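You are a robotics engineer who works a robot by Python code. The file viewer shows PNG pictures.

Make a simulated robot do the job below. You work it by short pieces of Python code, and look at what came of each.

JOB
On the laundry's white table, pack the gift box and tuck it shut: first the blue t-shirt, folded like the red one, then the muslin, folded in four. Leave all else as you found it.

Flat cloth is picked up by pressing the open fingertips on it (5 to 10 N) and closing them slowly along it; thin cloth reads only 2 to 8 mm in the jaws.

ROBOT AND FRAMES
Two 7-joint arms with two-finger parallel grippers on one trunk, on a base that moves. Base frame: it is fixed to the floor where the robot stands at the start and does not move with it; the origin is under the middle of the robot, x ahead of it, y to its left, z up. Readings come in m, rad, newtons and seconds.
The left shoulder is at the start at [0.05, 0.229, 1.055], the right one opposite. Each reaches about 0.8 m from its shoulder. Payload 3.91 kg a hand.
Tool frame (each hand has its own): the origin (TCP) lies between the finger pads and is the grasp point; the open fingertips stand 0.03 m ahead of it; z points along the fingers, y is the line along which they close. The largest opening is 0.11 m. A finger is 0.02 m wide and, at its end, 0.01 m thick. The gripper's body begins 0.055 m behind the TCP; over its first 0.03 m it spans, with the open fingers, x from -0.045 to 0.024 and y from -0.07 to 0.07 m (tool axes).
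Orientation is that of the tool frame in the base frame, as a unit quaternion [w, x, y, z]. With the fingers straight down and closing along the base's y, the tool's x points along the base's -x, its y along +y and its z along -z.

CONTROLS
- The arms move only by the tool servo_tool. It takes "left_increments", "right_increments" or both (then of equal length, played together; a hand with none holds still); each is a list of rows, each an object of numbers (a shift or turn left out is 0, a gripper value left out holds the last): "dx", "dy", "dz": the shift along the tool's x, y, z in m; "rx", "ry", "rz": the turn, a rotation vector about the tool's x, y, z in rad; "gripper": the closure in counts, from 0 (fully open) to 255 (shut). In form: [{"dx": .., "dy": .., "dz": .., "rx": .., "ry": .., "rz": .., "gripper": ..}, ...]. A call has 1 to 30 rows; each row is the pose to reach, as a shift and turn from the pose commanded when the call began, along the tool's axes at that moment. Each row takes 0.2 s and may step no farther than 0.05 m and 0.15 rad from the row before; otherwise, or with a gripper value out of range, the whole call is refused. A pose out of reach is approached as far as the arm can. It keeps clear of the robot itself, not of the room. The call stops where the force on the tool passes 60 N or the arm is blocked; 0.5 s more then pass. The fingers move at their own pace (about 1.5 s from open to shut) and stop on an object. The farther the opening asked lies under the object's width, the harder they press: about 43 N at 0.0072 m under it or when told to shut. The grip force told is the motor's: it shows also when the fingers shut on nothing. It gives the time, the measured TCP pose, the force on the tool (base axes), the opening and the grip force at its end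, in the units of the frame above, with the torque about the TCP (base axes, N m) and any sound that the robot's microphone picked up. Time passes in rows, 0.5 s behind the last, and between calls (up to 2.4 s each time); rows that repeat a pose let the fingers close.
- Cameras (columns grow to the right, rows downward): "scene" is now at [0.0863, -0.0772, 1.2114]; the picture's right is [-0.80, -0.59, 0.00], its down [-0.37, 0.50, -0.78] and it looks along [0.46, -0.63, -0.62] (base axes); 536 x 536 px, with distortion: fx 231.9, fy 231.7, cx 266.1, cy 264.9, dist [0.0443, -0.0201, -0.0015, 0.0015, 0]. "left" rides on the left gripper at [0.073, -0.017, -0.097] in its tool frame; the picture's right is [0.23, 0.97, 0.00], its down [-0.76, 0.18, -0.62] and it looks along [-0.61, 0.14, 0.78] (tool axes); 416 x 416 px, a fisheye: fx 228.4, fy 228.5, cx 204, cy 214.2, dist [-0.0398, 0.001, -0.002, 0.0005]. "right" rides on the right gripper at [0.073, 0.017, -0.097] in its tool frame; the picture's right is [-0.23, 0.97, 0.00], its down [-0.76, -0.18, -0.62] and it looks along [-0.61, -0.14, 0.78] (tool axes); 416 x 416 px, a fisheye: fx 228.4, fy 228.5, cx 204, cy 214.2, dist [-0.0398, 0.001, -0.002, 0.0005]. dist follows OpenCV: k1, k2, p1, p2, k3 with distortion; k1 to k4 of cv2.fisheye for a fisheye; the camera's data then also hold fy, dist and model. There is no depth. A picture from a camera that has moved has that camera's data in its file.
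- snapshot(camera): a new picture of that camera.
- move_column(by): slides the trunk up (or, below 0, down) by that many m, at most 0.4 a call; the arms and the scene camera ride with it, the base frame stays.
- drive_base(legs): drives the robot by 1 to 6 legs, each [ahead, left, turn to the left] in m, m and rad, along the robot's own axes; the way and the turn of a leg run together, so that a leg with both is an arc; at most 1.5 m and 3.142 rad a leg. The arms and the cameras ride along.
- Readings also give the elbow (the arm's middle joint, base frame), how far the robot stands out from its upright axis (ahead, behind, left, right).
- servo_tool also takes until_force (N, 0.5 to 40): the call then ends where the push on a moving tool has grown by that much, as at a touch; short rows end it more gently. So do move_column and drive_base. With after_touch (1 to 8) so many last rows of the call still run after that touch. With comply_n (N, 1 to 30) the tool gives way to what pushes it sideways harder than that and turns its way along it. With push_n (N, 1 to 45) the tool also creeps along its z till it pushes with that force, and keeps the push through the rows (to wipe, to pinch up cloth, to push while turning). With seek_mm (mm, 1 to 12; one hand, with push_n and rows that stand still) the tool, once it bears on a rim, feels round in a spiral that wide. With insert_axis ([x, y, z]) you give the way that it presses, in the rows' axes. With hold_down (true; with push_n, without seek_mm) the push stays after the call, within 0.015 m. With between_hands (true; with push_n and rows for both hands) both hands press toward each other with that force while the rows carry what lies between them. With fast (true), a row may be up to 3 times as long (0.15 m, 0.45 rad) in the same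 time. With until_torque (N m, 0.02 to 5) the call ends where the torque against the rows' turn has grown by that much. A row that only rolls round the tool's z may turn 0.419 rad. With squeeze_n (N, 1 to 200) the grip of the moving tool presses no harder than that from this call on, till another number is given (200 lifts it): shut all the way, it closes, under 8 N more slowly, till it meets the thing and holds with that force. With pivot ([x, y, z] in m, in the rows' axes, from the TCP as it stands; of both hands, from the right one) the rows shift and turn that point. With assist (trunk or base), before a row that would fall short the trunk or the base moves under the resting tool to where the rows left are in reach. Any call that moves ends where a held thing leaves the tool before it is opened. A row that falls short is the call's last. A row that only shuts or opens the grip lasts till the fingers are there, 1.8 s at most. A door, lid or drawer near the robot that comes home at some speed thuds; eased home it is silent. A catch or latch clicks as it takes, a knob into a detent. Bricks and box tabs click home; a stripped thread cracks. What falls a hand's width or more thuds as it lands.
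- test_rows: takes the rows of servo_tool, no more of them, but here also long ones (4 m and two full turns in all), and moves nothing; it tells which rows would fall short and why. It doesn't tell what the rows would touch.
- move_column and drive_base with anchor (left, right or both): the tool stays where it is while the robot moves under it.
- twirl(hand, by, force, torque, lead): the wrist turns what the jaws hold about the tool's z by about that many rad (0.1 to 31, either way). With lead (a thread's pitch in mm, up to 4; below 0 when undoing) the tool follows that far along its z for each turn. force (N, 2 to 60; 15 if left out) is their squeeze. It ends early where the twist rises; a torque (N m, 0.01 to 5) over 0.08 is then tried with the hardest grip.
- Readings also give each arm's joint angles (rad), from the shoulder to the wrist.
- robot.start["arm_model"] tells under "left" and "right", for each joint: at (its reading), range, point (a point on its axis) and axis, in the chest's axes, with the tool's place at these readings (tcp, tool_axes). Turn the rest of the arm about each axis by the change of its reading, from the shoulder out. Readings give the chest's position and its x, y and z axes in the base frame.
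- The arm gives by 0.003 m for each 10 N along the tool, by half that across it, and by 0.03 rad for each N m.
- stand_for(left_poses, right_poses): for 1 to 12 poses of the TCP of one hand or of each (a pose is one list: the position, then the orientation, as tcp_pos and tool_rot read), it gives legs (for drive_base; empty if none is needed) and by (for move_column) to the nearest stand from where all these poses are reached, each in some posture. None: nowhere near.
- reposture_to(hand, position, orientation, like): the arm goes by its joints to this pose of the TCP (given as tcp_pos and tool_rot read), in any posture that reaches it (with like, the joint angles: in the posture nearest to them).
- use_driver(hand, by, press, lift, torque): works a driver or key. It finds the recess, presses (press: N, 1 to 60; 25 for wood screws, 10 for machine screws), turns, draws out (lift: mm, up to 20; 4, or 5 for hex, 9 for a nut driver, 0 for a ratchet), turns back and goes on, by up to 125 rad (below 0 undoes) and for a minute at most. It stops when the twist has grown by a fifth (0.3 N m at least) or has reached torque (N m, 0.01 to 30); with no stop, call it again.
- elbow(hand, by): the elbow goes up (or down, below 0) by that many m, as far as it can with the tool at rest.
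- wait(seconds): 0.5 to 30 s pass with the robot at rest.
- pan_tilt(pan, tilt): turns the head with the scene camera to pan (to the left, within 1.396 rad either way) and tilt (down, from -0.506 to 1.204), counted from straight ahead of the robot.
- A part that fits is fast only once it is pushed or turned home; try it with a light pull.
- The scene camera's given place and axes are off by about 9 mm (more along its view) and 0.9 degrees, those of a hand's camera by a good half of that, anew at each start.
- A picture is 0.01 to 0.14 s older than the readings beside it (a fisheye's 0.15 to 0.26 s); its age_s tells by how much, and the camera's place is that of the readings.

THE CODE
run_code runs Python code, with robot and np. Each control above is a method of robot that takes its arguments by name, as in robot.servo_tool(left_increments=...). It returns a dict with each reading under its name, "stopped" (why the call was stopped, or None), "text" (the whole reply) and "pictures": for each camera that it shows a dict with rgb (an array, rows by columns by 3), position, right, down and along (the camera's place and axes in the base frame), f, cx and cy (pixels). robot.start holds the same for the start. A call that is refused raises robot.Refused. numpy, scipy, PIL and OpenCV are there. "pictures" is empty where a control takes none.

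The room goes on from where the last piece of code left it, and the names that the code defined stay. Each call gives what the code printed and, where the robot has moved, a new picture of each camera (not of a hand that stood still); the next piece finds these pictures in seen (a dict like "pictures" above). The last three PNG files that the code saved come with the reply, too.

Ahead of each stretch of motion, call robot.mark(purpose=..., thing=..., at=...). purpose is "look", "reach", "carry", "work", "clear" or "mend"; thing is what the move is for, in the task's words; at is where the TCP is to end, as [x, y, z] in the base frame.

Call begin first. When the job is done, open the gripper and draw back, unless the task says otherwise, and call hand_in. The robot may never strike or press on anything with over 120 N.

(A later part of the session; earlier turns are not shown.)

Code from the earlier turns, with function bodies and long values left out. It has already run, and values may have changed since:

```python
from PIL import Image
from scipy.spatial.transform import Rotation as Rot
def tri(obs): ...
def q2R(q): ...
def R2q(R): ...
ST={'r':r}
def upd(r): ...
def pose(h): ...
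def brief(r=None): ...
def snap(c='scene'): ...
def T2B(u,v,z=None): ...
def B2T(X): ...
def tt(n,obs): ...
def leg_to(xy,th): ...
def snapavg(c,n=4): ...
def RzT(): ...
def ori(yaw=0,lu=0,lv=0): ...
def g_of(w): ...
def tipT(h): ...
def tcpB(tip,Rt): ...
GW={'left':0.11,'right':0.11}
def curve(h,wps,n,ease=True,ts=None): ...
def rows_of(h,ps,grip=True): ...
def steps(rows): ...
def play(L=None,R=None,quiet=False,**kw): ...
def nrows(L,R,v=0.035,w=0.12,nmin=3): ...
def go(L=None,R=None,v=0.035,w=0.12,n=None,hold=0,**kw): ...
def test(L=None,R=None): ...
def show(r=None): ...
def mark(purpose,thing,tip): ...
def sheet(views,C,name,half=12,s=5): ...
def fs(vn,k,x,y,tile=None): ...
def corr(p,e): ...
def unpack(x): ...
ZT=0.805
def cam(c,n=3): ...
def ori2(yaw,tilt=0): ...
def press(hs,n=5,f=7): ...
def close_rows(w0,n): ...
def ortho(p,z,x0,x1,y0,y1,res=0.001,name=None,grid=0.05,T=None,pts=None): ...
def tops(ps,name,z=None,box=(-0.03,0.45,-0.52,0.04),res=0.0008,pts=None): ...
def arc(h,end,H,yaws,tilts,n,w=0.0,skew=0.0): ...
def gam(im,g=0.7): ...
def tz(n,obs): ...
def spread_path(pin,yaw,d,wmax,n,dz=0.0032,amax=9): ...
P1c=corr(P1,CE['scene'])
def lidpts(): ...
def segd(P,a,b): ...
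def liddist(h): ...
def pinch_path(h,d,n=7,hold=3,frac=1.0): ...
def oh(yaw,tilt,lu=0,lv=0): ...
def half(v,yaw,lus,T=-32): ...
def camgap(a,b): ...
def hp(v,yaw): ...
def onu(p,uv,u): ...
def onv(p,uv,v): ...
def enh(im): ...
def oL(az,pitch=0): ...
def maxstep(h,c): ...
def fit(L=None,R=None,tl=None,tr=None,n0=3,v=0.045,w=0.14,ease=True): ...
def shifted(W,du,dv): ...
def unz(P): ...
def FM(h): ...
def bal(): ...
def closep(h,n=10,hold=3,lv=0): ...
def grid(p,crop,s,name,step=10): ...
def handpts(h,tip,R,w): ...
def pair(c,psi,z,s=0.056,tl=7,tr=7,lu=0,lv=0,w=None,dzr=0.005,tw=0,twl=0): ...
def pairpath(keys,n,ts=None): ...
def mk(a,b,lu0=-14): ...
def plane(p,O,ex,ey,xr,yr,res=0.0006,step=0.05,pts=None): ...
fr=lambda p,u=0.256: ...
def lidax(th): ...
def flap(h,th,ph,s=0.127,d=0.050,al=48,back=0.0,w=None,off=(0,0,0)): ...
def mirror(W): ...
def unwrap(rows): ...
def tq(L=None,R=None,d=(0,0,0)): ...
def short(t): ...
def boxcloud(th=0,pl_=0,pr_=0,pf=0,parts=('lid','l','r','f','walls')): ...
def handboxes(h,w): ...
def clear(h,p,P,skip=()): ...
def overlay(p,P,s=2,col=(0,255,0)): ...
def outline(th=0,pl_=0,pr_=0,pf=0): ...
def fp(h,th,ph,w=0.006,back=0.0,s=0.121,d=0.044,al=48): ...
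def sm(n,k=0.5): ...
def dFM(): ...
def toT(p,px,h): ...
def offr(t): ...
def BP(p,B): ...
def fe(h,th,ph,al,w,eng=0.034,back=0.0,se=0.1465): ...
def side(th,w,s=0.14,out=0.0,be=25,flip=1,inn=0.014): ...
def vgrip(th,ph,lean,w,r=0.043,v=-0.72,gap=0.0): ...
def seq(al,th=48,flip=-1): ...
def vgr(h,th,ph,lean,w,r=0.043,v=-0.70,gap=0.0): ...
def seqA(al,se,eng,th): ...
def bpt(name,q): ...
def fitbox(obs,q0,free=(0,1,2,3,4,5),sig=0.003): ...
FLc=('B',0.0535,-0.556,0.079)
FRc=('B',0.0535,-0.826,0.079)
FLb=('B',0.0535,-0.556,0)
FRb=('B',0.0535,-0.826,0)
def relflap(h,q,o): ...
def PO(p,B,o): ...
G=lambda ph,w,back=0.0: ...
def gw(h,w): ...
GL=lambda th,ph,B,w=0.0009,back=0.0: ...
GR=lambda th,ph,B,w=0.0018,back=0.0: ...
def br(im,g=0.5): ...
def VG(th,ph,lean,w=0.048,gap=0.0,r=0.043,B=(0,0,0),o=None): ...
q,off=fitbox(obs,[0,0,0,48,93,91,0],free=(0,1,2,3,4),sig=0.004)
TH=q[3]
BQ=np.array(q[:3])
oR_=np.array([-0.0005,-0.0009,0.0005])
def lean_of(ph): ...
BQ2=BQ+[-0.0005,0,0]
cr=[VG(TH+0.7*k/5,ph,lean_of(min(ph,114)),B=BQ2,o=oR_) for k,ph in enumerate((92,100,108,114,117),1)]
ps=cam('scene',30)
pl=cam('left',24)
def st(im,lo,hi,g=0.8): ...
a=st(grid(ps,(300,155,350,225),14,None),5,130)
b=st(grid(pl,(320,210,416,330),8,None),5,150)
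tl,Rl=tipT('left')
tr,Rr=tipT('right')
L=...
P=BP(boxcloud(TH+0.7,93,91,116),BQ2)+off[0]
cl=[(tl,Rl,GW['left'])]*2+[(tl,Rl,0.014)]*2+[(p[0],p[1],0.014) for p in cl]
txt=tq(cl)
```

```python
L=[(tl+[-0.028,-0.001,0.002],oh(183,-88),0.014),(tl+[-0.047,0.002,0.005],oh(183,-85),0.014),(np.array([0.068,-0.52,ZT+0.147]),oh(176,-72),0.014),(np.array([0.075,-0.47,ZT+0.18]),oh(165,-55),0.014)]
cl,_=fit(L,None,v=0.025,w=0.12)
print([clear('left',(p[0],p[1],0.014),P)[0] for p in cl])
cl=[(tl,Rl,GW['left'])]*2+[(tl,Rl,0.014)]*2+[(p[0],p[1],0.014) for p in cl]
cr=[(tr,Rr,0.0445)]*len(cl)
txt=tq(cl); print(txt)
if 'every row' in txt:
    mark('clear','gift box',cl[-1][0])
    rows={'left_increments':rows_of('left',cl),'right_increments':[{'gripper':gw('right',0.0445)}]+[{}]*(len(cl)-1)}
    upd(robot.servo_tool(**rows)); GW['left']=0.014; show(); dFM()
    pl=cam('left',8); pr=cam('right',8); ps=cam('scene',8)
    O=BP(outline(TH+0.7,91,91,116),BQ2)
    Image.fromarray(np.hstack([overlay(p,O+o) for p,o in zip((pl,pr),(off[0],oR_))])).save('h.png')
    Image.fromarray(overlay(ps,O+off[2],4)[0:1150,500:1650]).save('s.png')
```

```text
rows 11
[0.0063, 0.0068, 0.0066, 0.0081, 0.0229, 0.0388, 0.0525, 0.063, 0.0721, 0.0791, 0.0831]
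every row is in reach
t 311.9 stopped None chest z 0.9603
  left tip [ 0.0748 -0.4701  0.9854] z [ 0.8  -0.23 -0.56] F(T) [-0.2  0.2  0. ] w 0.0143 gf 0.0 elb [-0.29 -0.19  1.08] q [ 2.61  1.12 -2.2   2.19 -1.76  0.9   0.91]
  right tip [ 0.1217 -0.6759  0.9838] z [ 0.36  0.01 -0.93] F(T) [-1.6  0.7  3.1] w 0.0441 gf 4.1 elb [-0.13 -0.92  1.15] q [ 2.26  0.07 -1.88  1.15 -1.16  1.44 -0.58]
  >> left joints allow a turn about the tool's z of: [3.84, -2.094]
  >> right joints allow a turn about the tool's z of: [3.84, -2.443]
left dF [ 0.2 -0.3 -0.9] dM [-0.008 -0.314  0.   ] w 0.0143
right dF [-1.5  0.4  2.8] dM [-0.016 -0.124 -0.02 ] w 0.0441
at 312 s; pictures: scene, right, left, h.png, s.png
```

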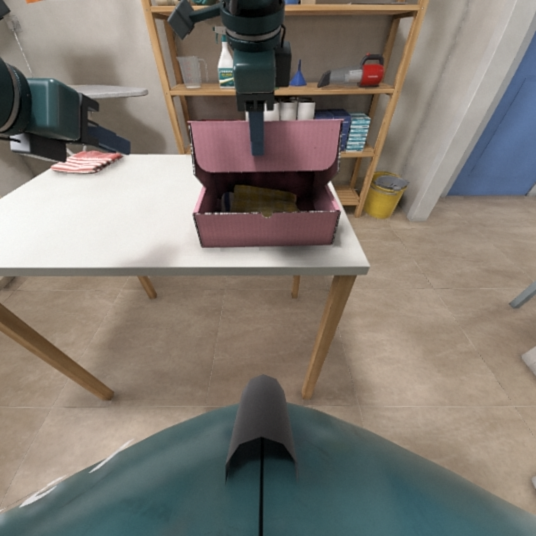

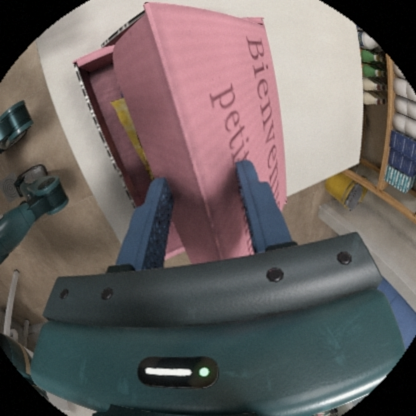

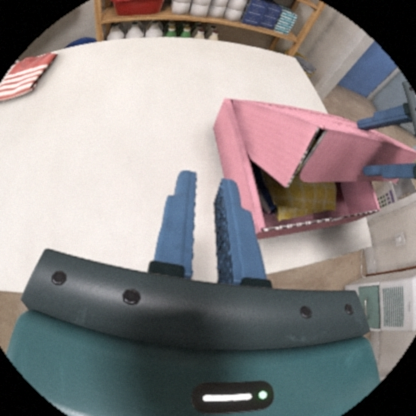

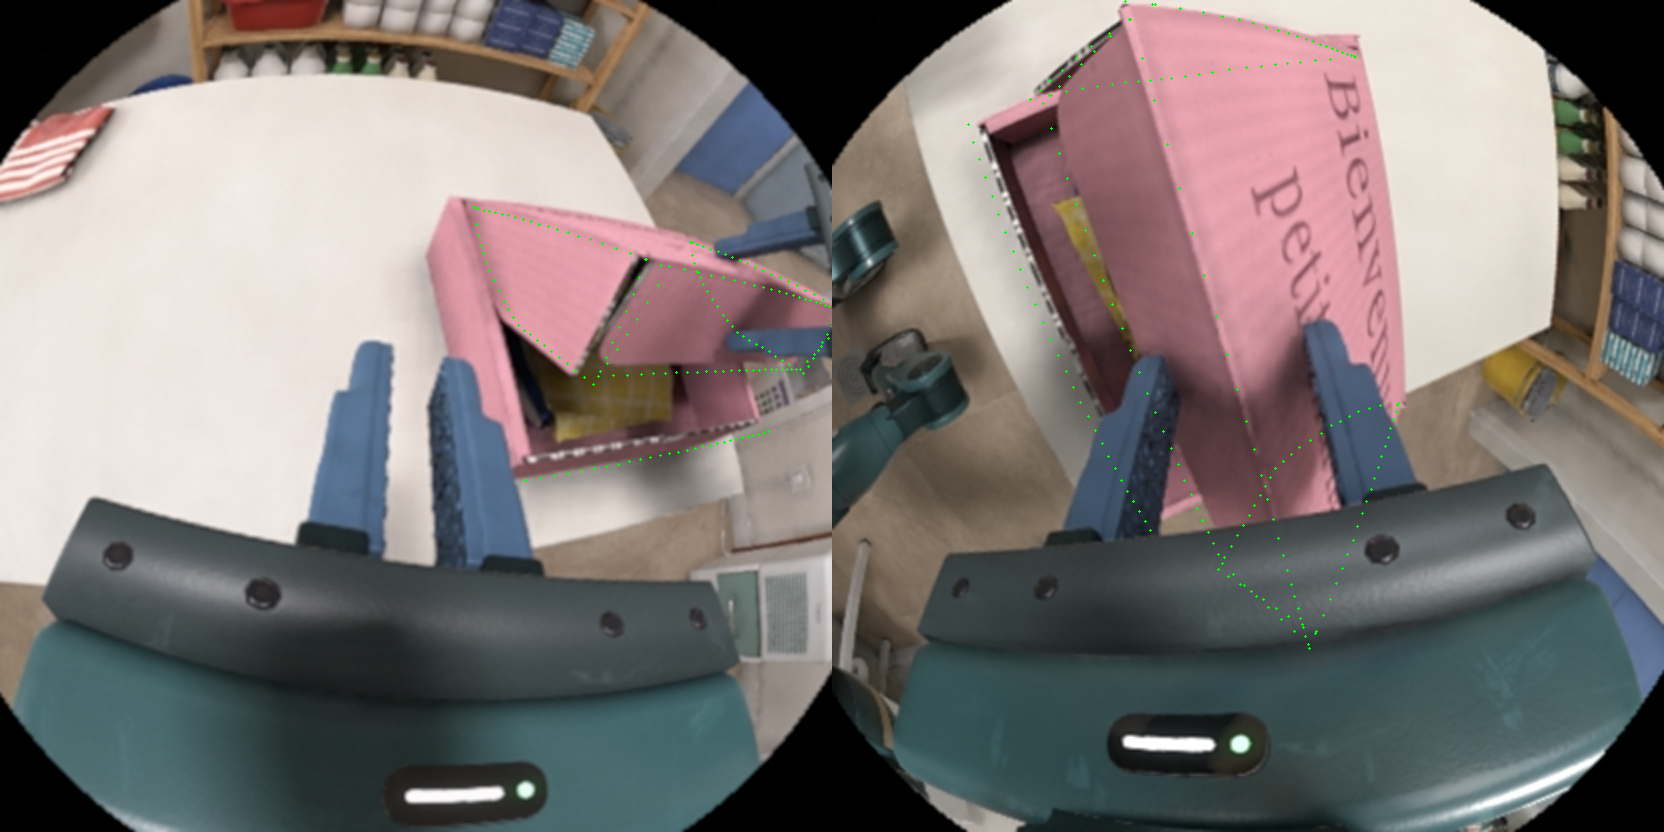

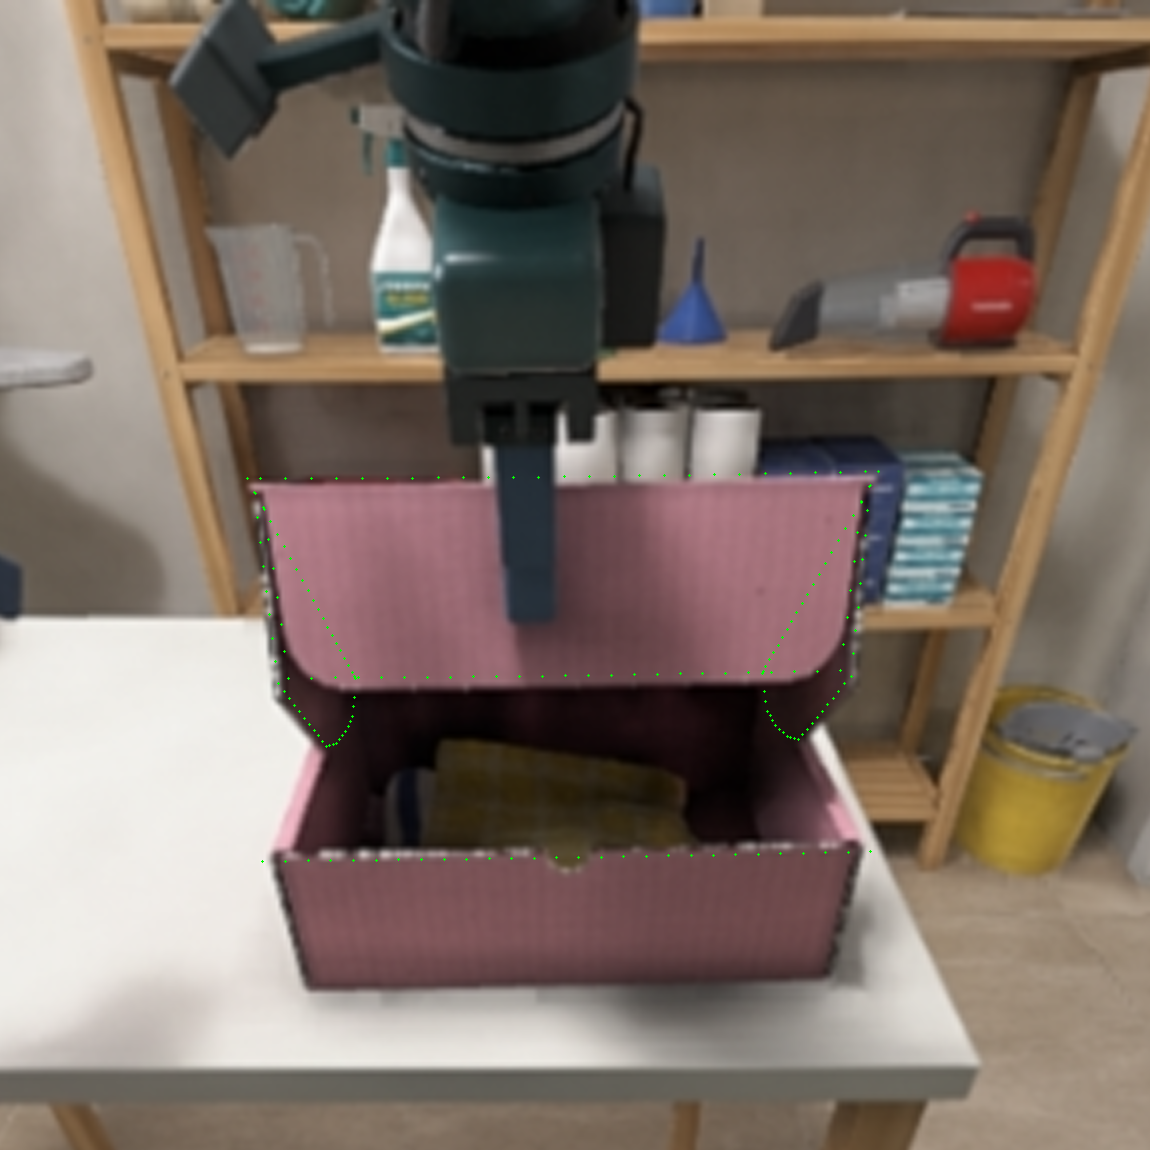

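```python
obs=[(pl,('L',0.001,0),(233.7,101)),(pl,('L',0.199,0),(322.2,127.7)),(pl,('L',0.17,0.067),(286.2,186.7)),(pl,FLc,(255.7,231.7)),(pl,('F',-0.595,0.071),(311,180.5)),
     (pr,('L',0.199,0),(145.7,2.7)),(pr,('L',0.001,0),(262.2,26.7)),(pr,FLc,(74.2,62.7)),(pr,('R',0.001,0),(286,203.7)),
     (ps,FLc,(193.6,212.9)),(ps,FRc,(339.4,211.1)),(ps,FLb,(201.6,247.1)),(ps,FRb,(332.4,243.9)),(ps,('L',0.199,0),(187.6,121.1)),(ps,('R',0.199,0),(342.1,119.4)),(ps,('F',-0.691,0.071),(264.6,171.1))]
q,off=fitbox(obs,[0.004,0.003,2,49,91,91,116],free=(0,1,2,3,4,6),sig=0.004)
Hh=bpt(('L',0,0),q)+off[1]; ax=bpt(('L',0,0),q)-bpt(('R',0,0),q); ax/=np.linalg.norm(ax)
tr,Rr=tipT('right')
def swing(a,w=None):
    Rm=Rot.from_rotvec(-ax*np.radians(a)).as_matrix(); return (Hh+Rm@(tr-Hh),Rm@Rr,w)
Pw=BP(boxcloud(0,parts=('walls',)),q[:3])+off[1]
for a in (15,20,22,24,26):
    qq=q.copy(); qq[3]+=a; e=bpt(('F',-0.691,0.071),qq); fw=bpt(('B',0.0535,-0.691,0.079),qq)
    p=swing(a,0.0445); print(a,round(qq[3],1),'edge-wall',(e-fw).round(4),clear('right',p,Pw),p[0].round(3))
print(tq(None,[swing(a) for a in (8,16,24)]))
```

```text
q [  0.0087   0.0046   1.1794  48.8152  87.2731  91.     115.9185] 
off [[-0.0021  0.0034 -0.0017]
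 [-0.0037 -0.0027  0.0019]
 [ 0.0058 -0.0006 -0.0012]] 
res [-0.8 -1.5 -0.2 -0.3 -0.  -0.2  3.5  0.1 -2.3  1.3  0.6  0.   1.3  1.7
 -2.2 -0.3 -1.3 -2.2 -1.2  0.4  0.5 -0.3 -0.6 -0.1 -1.   0.7 -0.1  0.5
  0.7  0.4  1.3 -1.2]
15 63.8 edge-wall [0.0231 0.0005 0.0178] (0.0425, 'f-tip') [ 0.101 -0.676  0.945]
20 68.8 edge-wall [0.0223 0.0005 0.0022] (0.0268, 'f-tip') [ 0.097 -0.676  0.931]
22 70.8 edge-wall [ 0.0224  0.0005 -0.0041] (0.0211, 'f-tip') [ 0.096 -0.676  0.925]
24 72.8 edge-wall [ 0.0227  0.0005 -0.0104] (0.0161, 'f-tip') [ 0.094 -0.676  0.919]
26 74.8 edge-wall [ 0.0232  0.0005 -0.0166] (0.011, 'f-tip') [ 0.093 -0.677  0.913]
every row is in reach
at 312 s; pictures: scene
```

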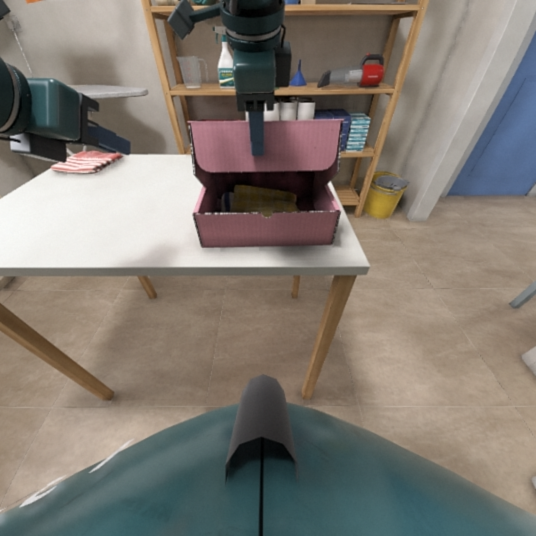

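```python
cr=[swing(26*t) for t in sm(9,0.5)]
mark('work','gift box',cr[-1][0])
play(None,cr); dFM()
pl=cam('left',8); pr=cam('right',8); ps=cam('scene',8)
qq=q.copy(); qq[3]+=26; O=BP(outline(*qq[3:]),qq[:3])
Image.fromarray(np.hstack([overlay(p,O+o) for p,o in zip((pl,pr),off)])).save('h.png')
Image.fromarray(overlay(ps,O+off[2],4)[300:1150,500:1650]).save('s.png')
```

```text
t 314.0 stopped None chest z 0.9607
  left tip [ 0.0751 -0.47    0.985 ] z [ 0.8  -0.23 -0.56] F(T) [-0.3  0.2  0. ] w 0.0143 gf 0.0 elb [-0.29 -0.19  1.08] q [ 2.61  1.12 -2.2   2.19 -1.77  0.9   0.92]
  right tip [ 0.0927 -0.6772  0.9129] z [ 0.73  0.01 -0.68] F(T) [ 0.2 -0.2  1.1] w 0.0441 gf 3.9 elb [-0.16 -0.94  1.18] q [ 2.4   0.13 -2.09  1.84 -1.72  1.05  0.16]
  >> right joints allow a turn about the tool's z of: [3.491, -3.142]
left dF [ 0.1 -0.3 -0.9] dM [-0.013 -0.327  0.   ] w 0.0143
right dF [ 0.2 -0.5  0.8] dM [ 0.083 -0.021 -0.02 ] w 0.0441
at 314 s; pictures: scene, right, h.png, s.png
```

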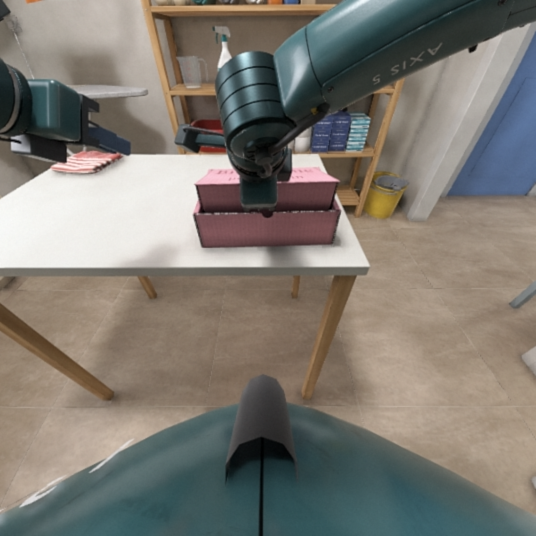

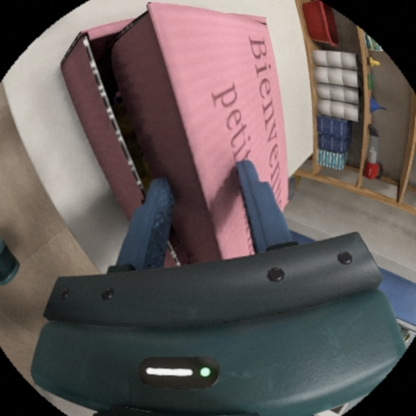

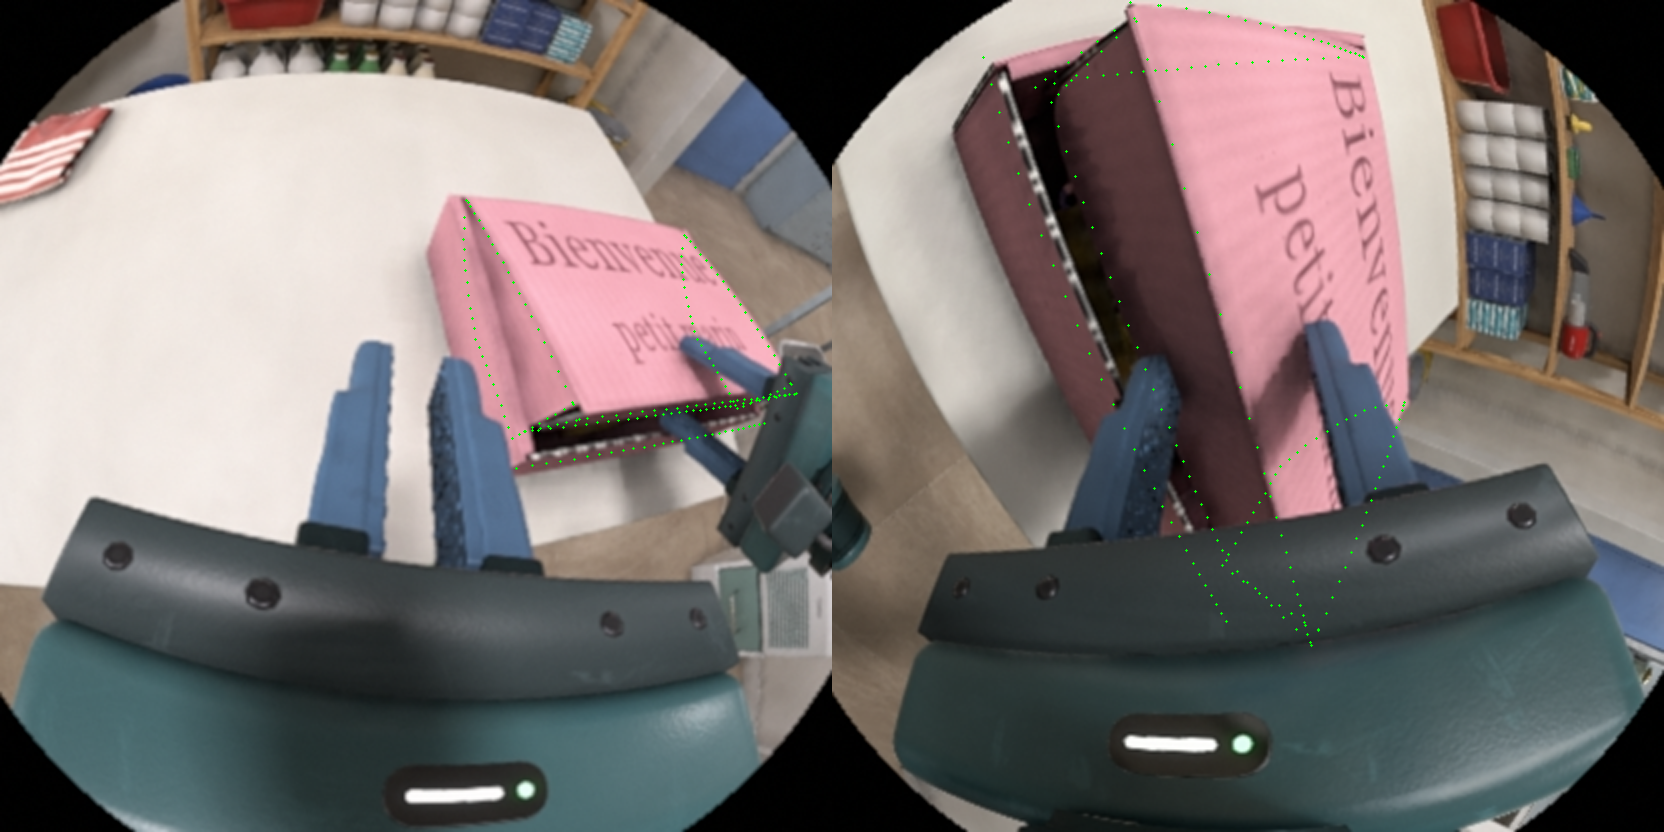

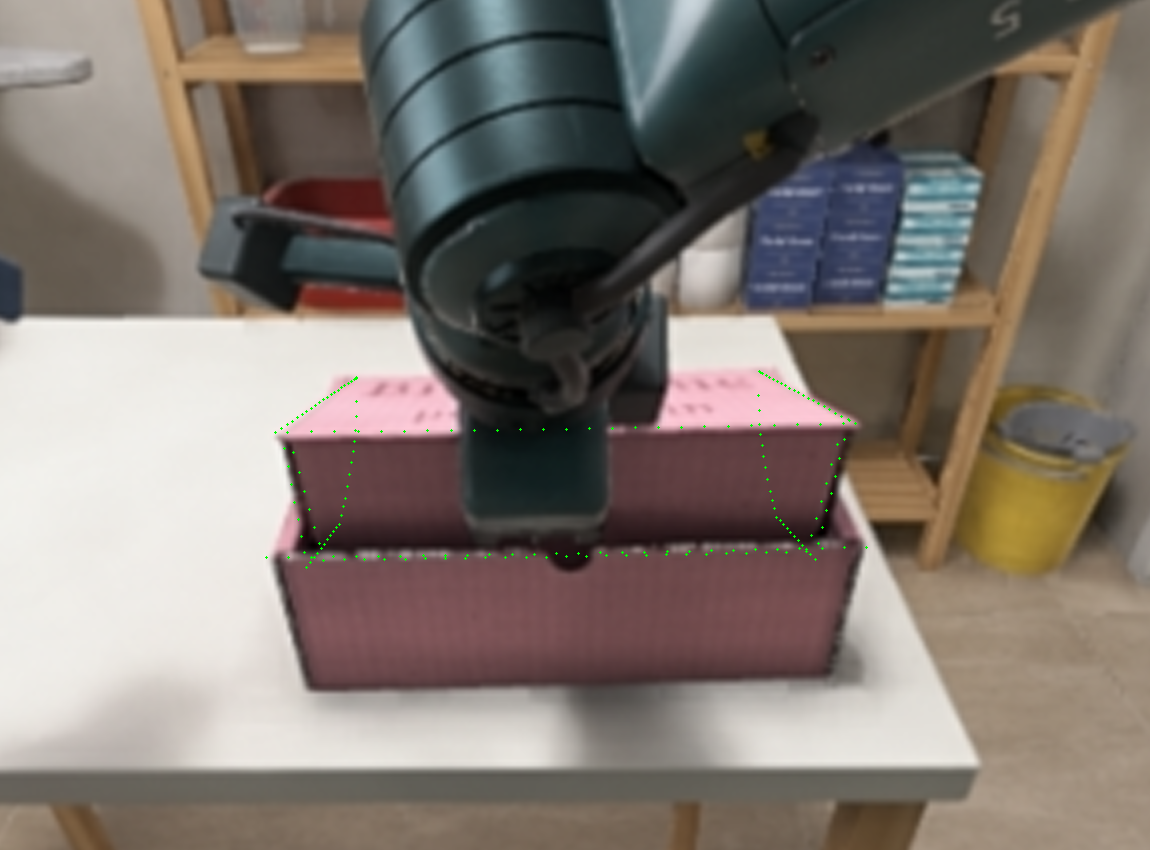

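```python
tr,Rr=tipT('right'); w0=0.0445
yv=Rr[:,1]*np.sign(Rr[0,1]); U0=tr+w0/2*yv; lean0=-np.degrees(np.arctan2(Rr[0,2],-Rr[2,2])); print(U0,lean0)
def pr_(a,lean,w):
    U=Hh+Rot.from_rotvec(-ax*np.radians(a)).as_matrix()@(U0-Hh)
    R=Rot.from_rotvec(ax*np.radians(lean-lean0)).as_matrix()@Rr; y=R[:,1]*np.sign(R[0,1])
    return (U-w/2*y,R,w)
T=sm(8,0.4)
cr=[pr_(np.interp(t,[0,0.5,1],[0,2,8]),lean0+(-10-lean0)*t,np.interp(t,[0,0.35,0.9],[w0,w0,0.06])) for t in T]
c2=[pr_(a,-10,0.06) for a in (10,12,14,15.5,17,18.5)]
print([clear('right',p,Pw) for p in cr+c2[:4]]); print(maxstep('right',cr))
txt=tq(None,cr+c2); print(txt)
```

```text
[ 0.1078 -0.6768  0.9292] -47.14863952090516
[(0.0097, 'f-tip'), (0.0088, 'f-tip'), (0.0089, 'f-tip'), (0.0101, 'f-tip'), (0.0118, 'f-tip'), (0.0134, 'f-tip'), (0.0163, 'f-tip'), (0.0175, 'f-tip'), (0.0151, 'f-tip'), (0.0144, 'f-tip'), (0.0154, 'f-tip'), (0.0147, 'f-tip')]
(np.float64(0.0027135203791472376), 0.0982512462142734)
every row is in reach
at 314 s; pictures: scene
```

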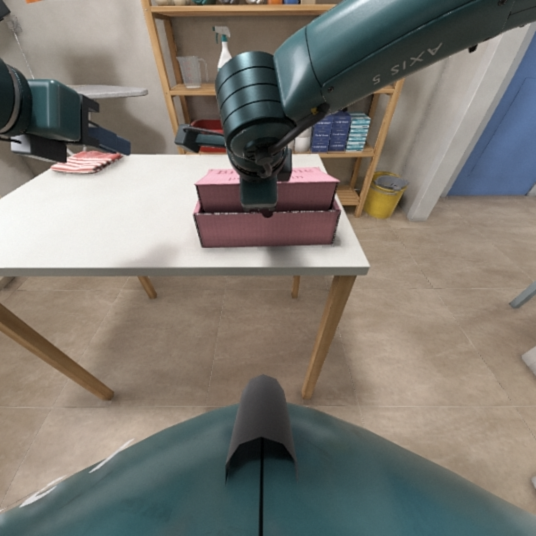

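```python
mark('work','gift box',c2[-3][0])
r=play(None,cr); dFM()
if not r['stopped']:
    r=play(None,c2,until_force=8); dFM(); print(r['text'][:200]); print([l for l in r['text'].split('\n') if 'sound' in l or 'click' in l or 'heard' in l])
pl=cam('left',8); pr=cam('right',8); ps=cam('scene',8)
Image.fromarray(np.hstack([grid(pl,(196,70,416,290),4,None),grid(pr,(40,0,260,220),4,None)])).save('h.png')
grid(ps,(170,130,360,270),6,'s.png');
```

```text
t 315.9 stopped None chest z 0.961
  left tip [ 0.0751 -0.4701  0.9849] z [ 0.8  -0.23 -0.56] F(T) [-0.1  0.3 -0.1] w 0.0143 gf 0.1 elb [-0.29 -0.19  1.08] q [ 2.61  1.12 -2.2   2.19 -1.77  0.9   0.92]
  right tip [ 0.0738 -0.6777  0.9029] z [ 0.17  0.01 -0.98] F(T) [0.3 0.2 2.5] w 0.0599 gf 0.3 elb [-0.12 -0.94  1.13] q [ 2.19  0.12 -1.93  1.35 -1.06  1.4  -0.49]
  >> right joints allow a turn about the tool's z of: [3.84, -2.618]
left dF [ 0.3 -0.2 -1. ] dM [-0.026 -0.321 -0.02 ] w 0.0143
right dF [ 0.4 -0.1  2.2] dM [ 0.002 -0.117  0.02 ] w 0.0599
t 318.0 stopped stopped in row 6 (right hand): the force on the tool changed by as much as was asked; the commanded pose now lies on the row's line, as far along as the tool got chest z 0.961
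  left tip [ 0.0749 -0.47    0.9851] z [ 0.8  -0.23 -0.56] F(T) [-0.3  0.2  0.1] w 0.0143 gf 0.0 elb [-0.29 -0.19  1.08] q [ 2.61  1.12 -2.2   2.19 -1.77  0.9   0.92]
  right tip [ 0.0729 -0.6773  0.8778] z [ 0.18  0.   -0.98] F(T) [-0.5  0.1  3. ] w 0.0599 gf 0.0 elb [-0.11 -0.94  1.13] q [ 2.16  0.12 -1.95  1.39 -1.1   1.35 -0.46]
  >> right joints allow a turn about the tool's z of: [3.84, -2.618]
  >> stopped in row 6 (right hand): the force on the tool changed by as much as was asked; the commanded pose now lies on the row's line, as far along as the tool got
left dF [ 0.1 -0.3 -0.8] dM [ 0.002 -0.31   0.   ] w 0.0143
right dF [-0.5 -0.2  2.7] dM [ 0.05  -0.131  0.02 ] w 0.0599
t: 318.0
left_tcp_pos: [0.4889, -0.2815, 1.0019]
left_tool_rot: [0.15, 0.838, -0.278, 0.445]
left_force: [-0.2, 0.3, 0.1]
left_moment: [0.0, -0.01, -0.02]
left_width: 0.0143
left_gripper_force: 0.0
le
[]
at 318 s; pictures: scene, right, h.png, s.png
```

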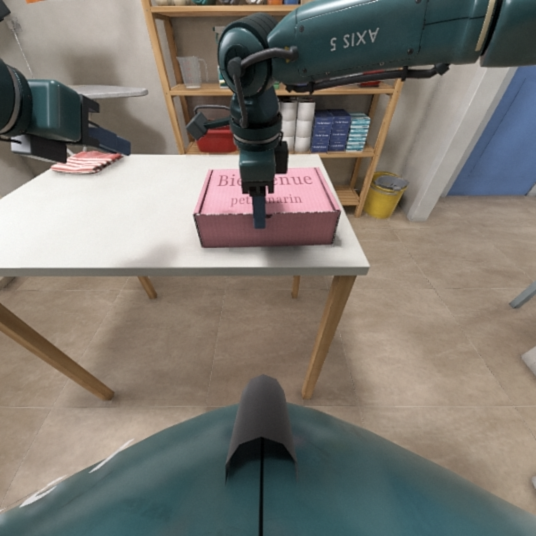

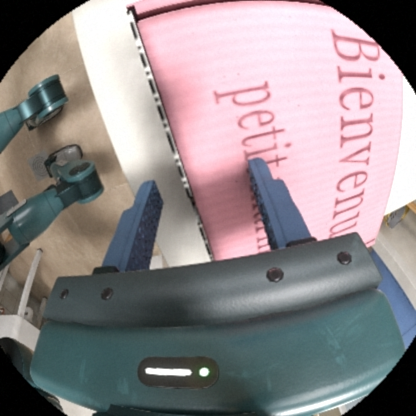

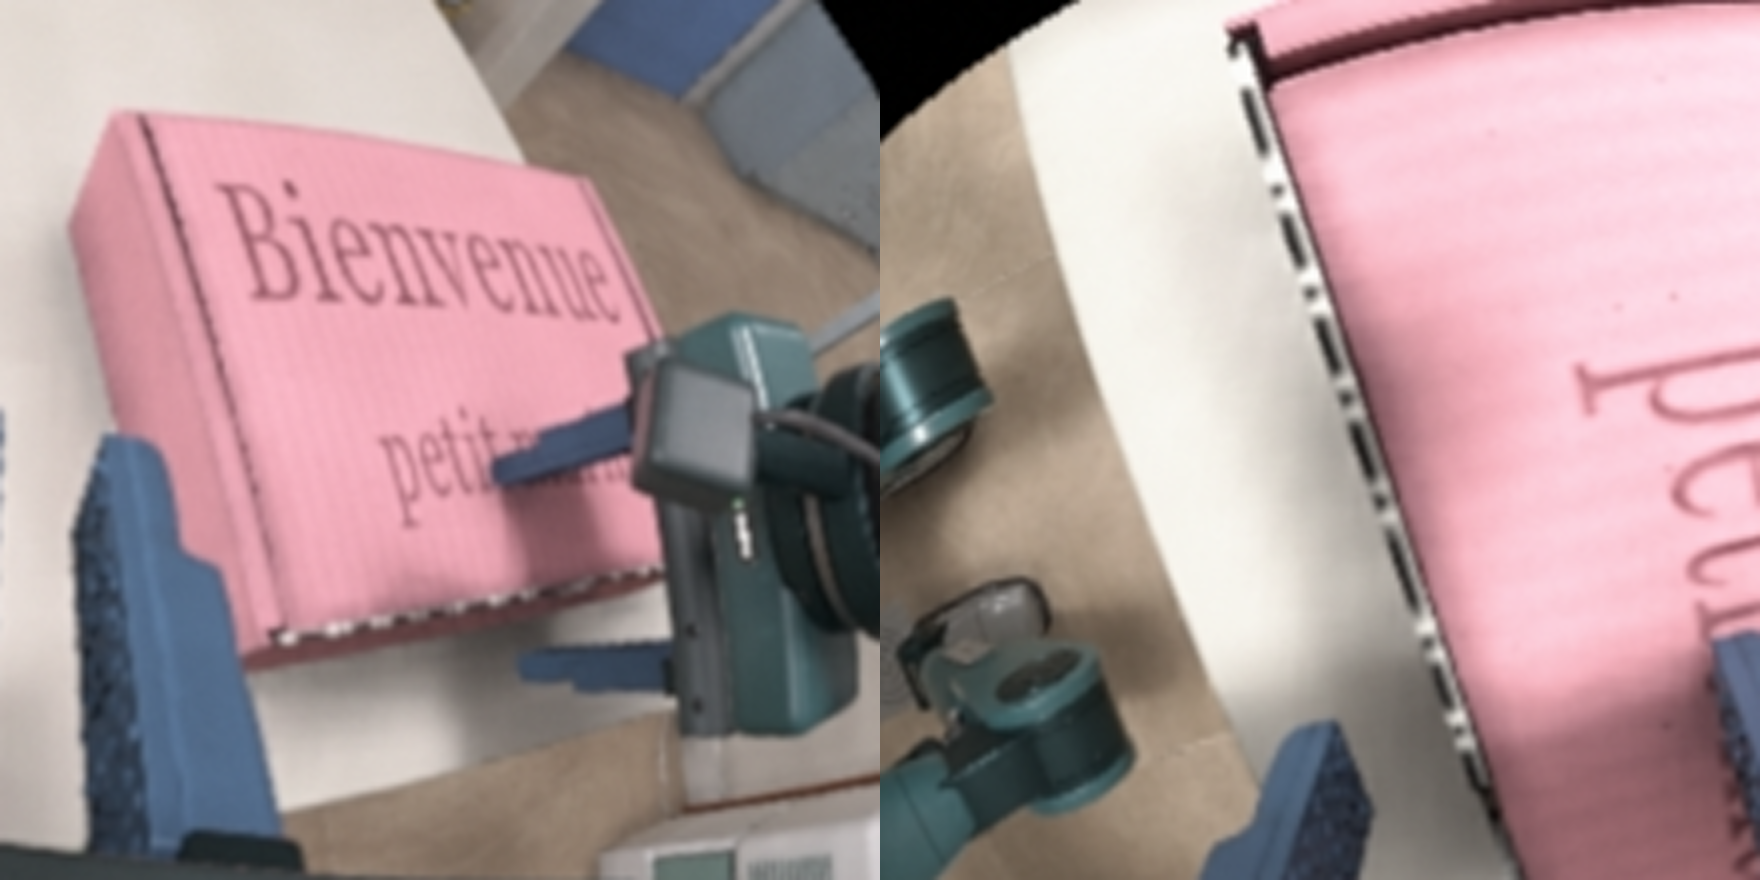

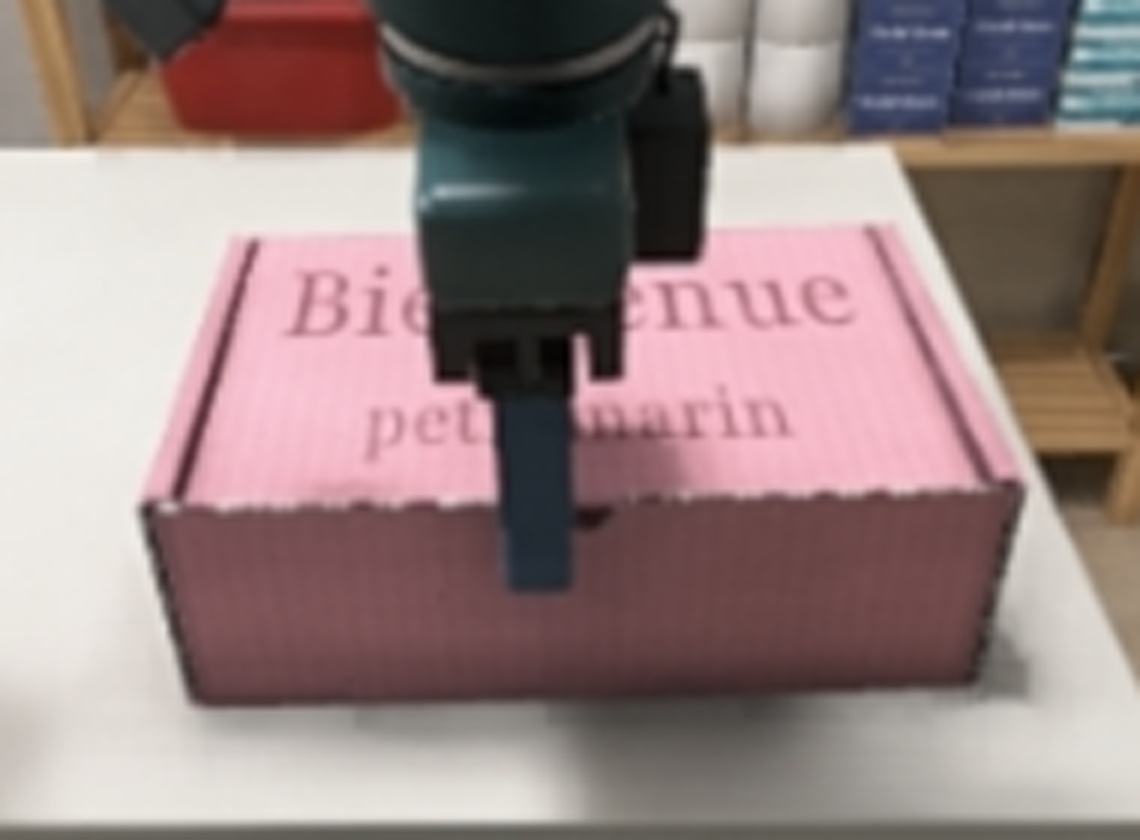

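```python
tr,Rr=tipT('right'); tl,Rl=tipT('left')
R=[(tr+[-0.001,0,0.025],Rr,0.06),(tr+[-0.02,-0.03,0.08],oh(-95,-5,-18),0.085),(np.array([0.02,-0.90,ZT+0.20]),oh(-120,-25,-20),0.11)]
L=[(np.array([0.04,-0.44,ZT+0.20]),oh(160,-50),0.11)]
cl,cr=fit(L,R,None,[3,5.5,10],v=0.04)
txt=tq(cl,cr); print(txt)
if 'every row' in txt:
    mark('clear','gift box',cr[-1][0])
    play(cl,cr)
    pl=cam('left',8); pr=cam('right',8); ps=cam('scene',10)
    grid(ps,(170,130,360,270),6,'s.png')
    tops([ps,pl,pr],'t.png',z=ZT+0.079,box=(0.0,0.32,-0.88,-0.50),res=0.00065)
```

```text
rows 14
every row is in reach
t 321.3 stopped None chest z 0.9612
  left tip [ 0.0403 -0.4394  1.0051] z [ 0.72 -0.27 -0.64] F(T) [-0.2  0.5  0.2] w 0.11 gf 0.2 elb [-0.31 -0.17  1.05] q [ 2.61  1.26 -2.04  2.15 -1.49  1.1   0.59]
  right tip [ 0.0195 -0.8993  1.0058] z [ 0.51  0.36 -0.78] F(T) [-0.   0.3  0.3] w 0.1096 gf 0.0 elb [-0.28 -1.19  1.08] q [ 2.52  1.13 -1.93  2.   -1.17  1.22 -0.22]
  >> left joints allow a turn about the tool's z of: [3.491, -2.269]
  >> right joints allow a turn about the tool's z of: [3.316, -2.793]
at 321 s; pictures: scene, right, left, s.png, t.png
```

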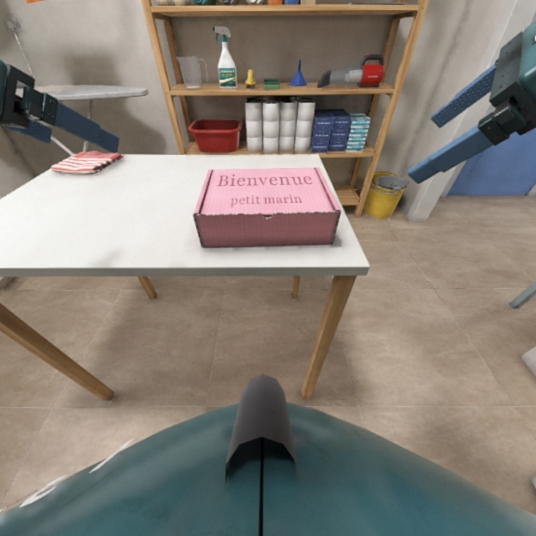

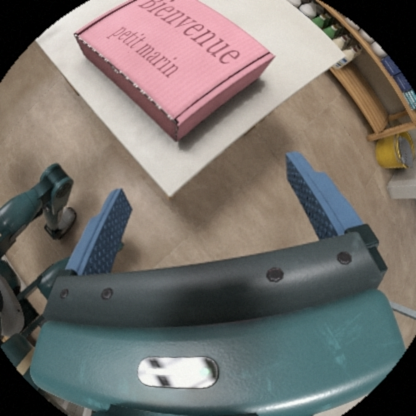

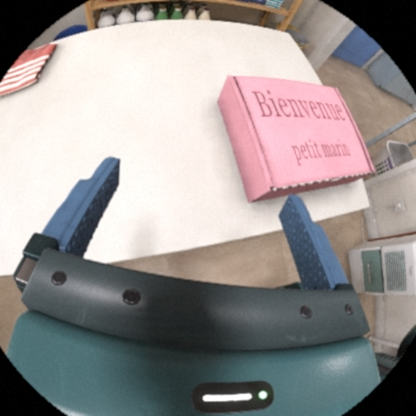

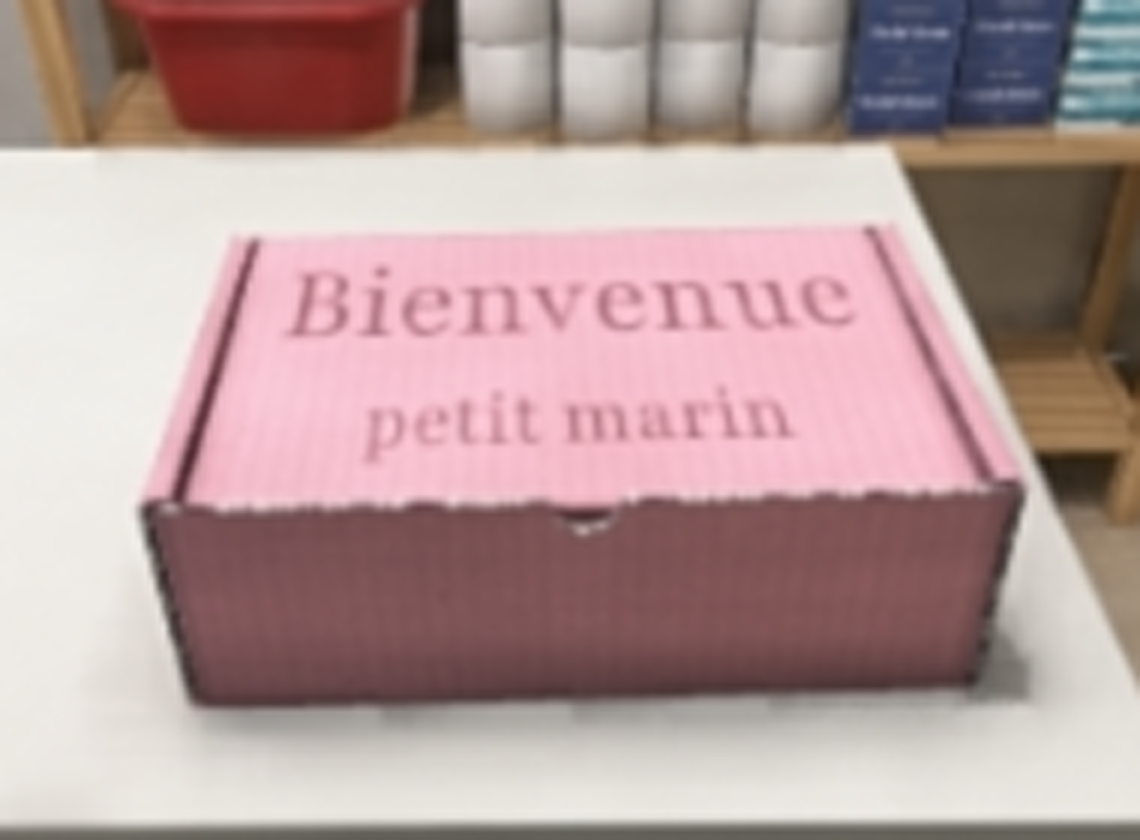

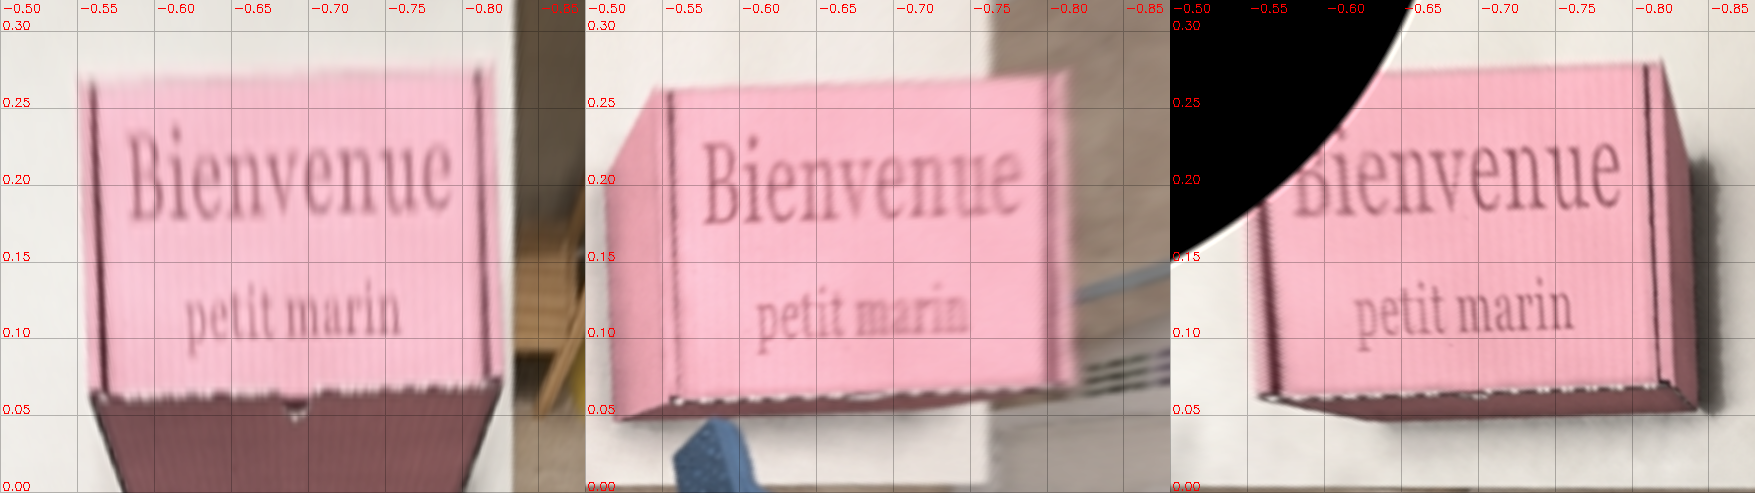

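```python
p0=ps
upd(robot.wait(seconds=6))
ps=cam('scene',10)
a=grid(p0,(180,150,350,260),5,None); b=grid(ps,(180,150,350,260),5,None)
print(np.abs(a.astype(float)-b).mean())
Image.fromarray(np.hstack([a,b])).save('s.png')
tops([P1c,ps],'t.png',z=ZT+0.012,box=(0.35,0.65,-0.28,0.04),res=0.0007)
```

```text
0.6221475935828877
at 327 s; pictures: scene, s.png, t.png
```

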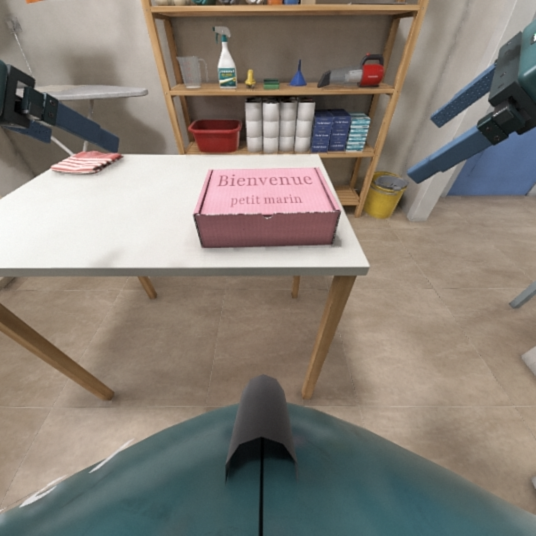

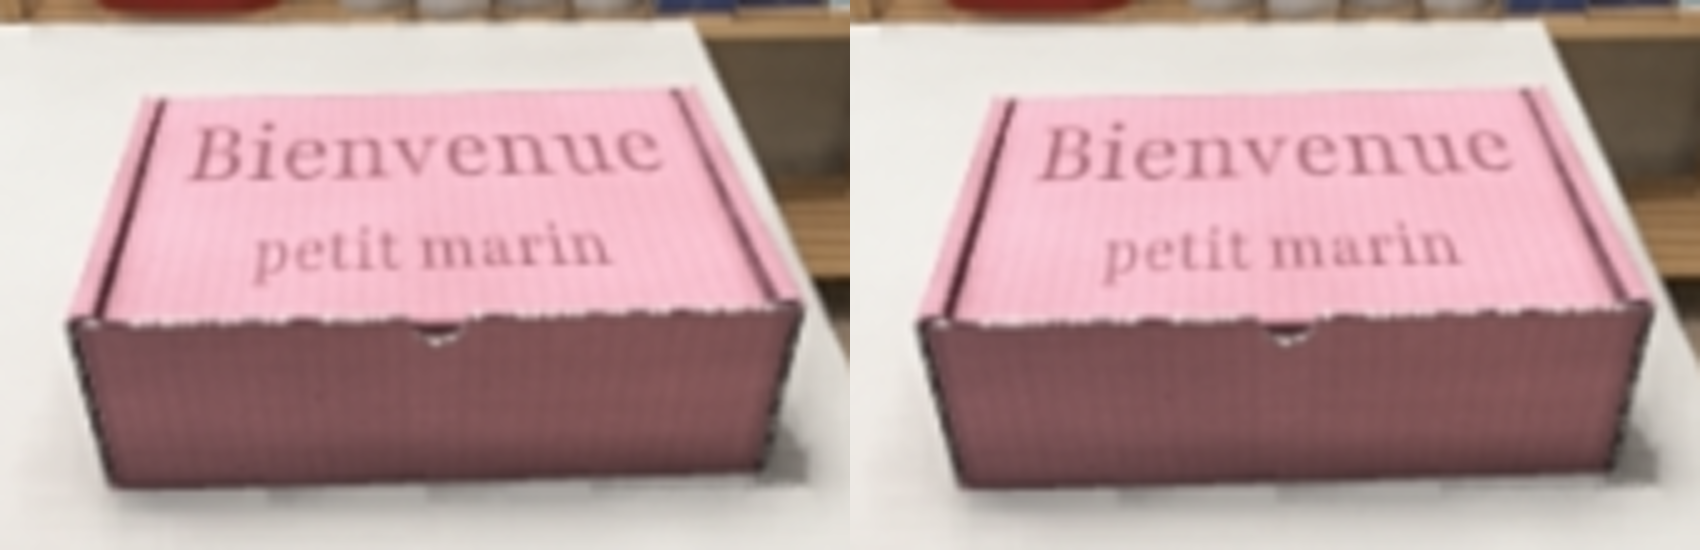

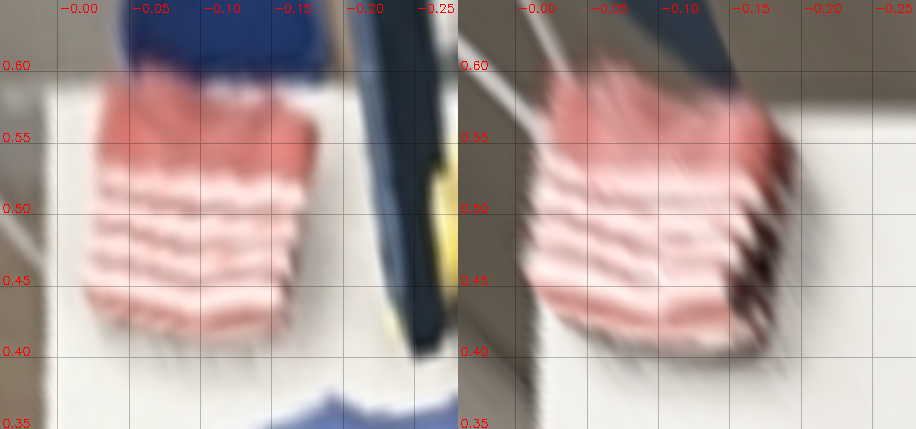

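Request:
hand_in()

```text
Handed in.
```

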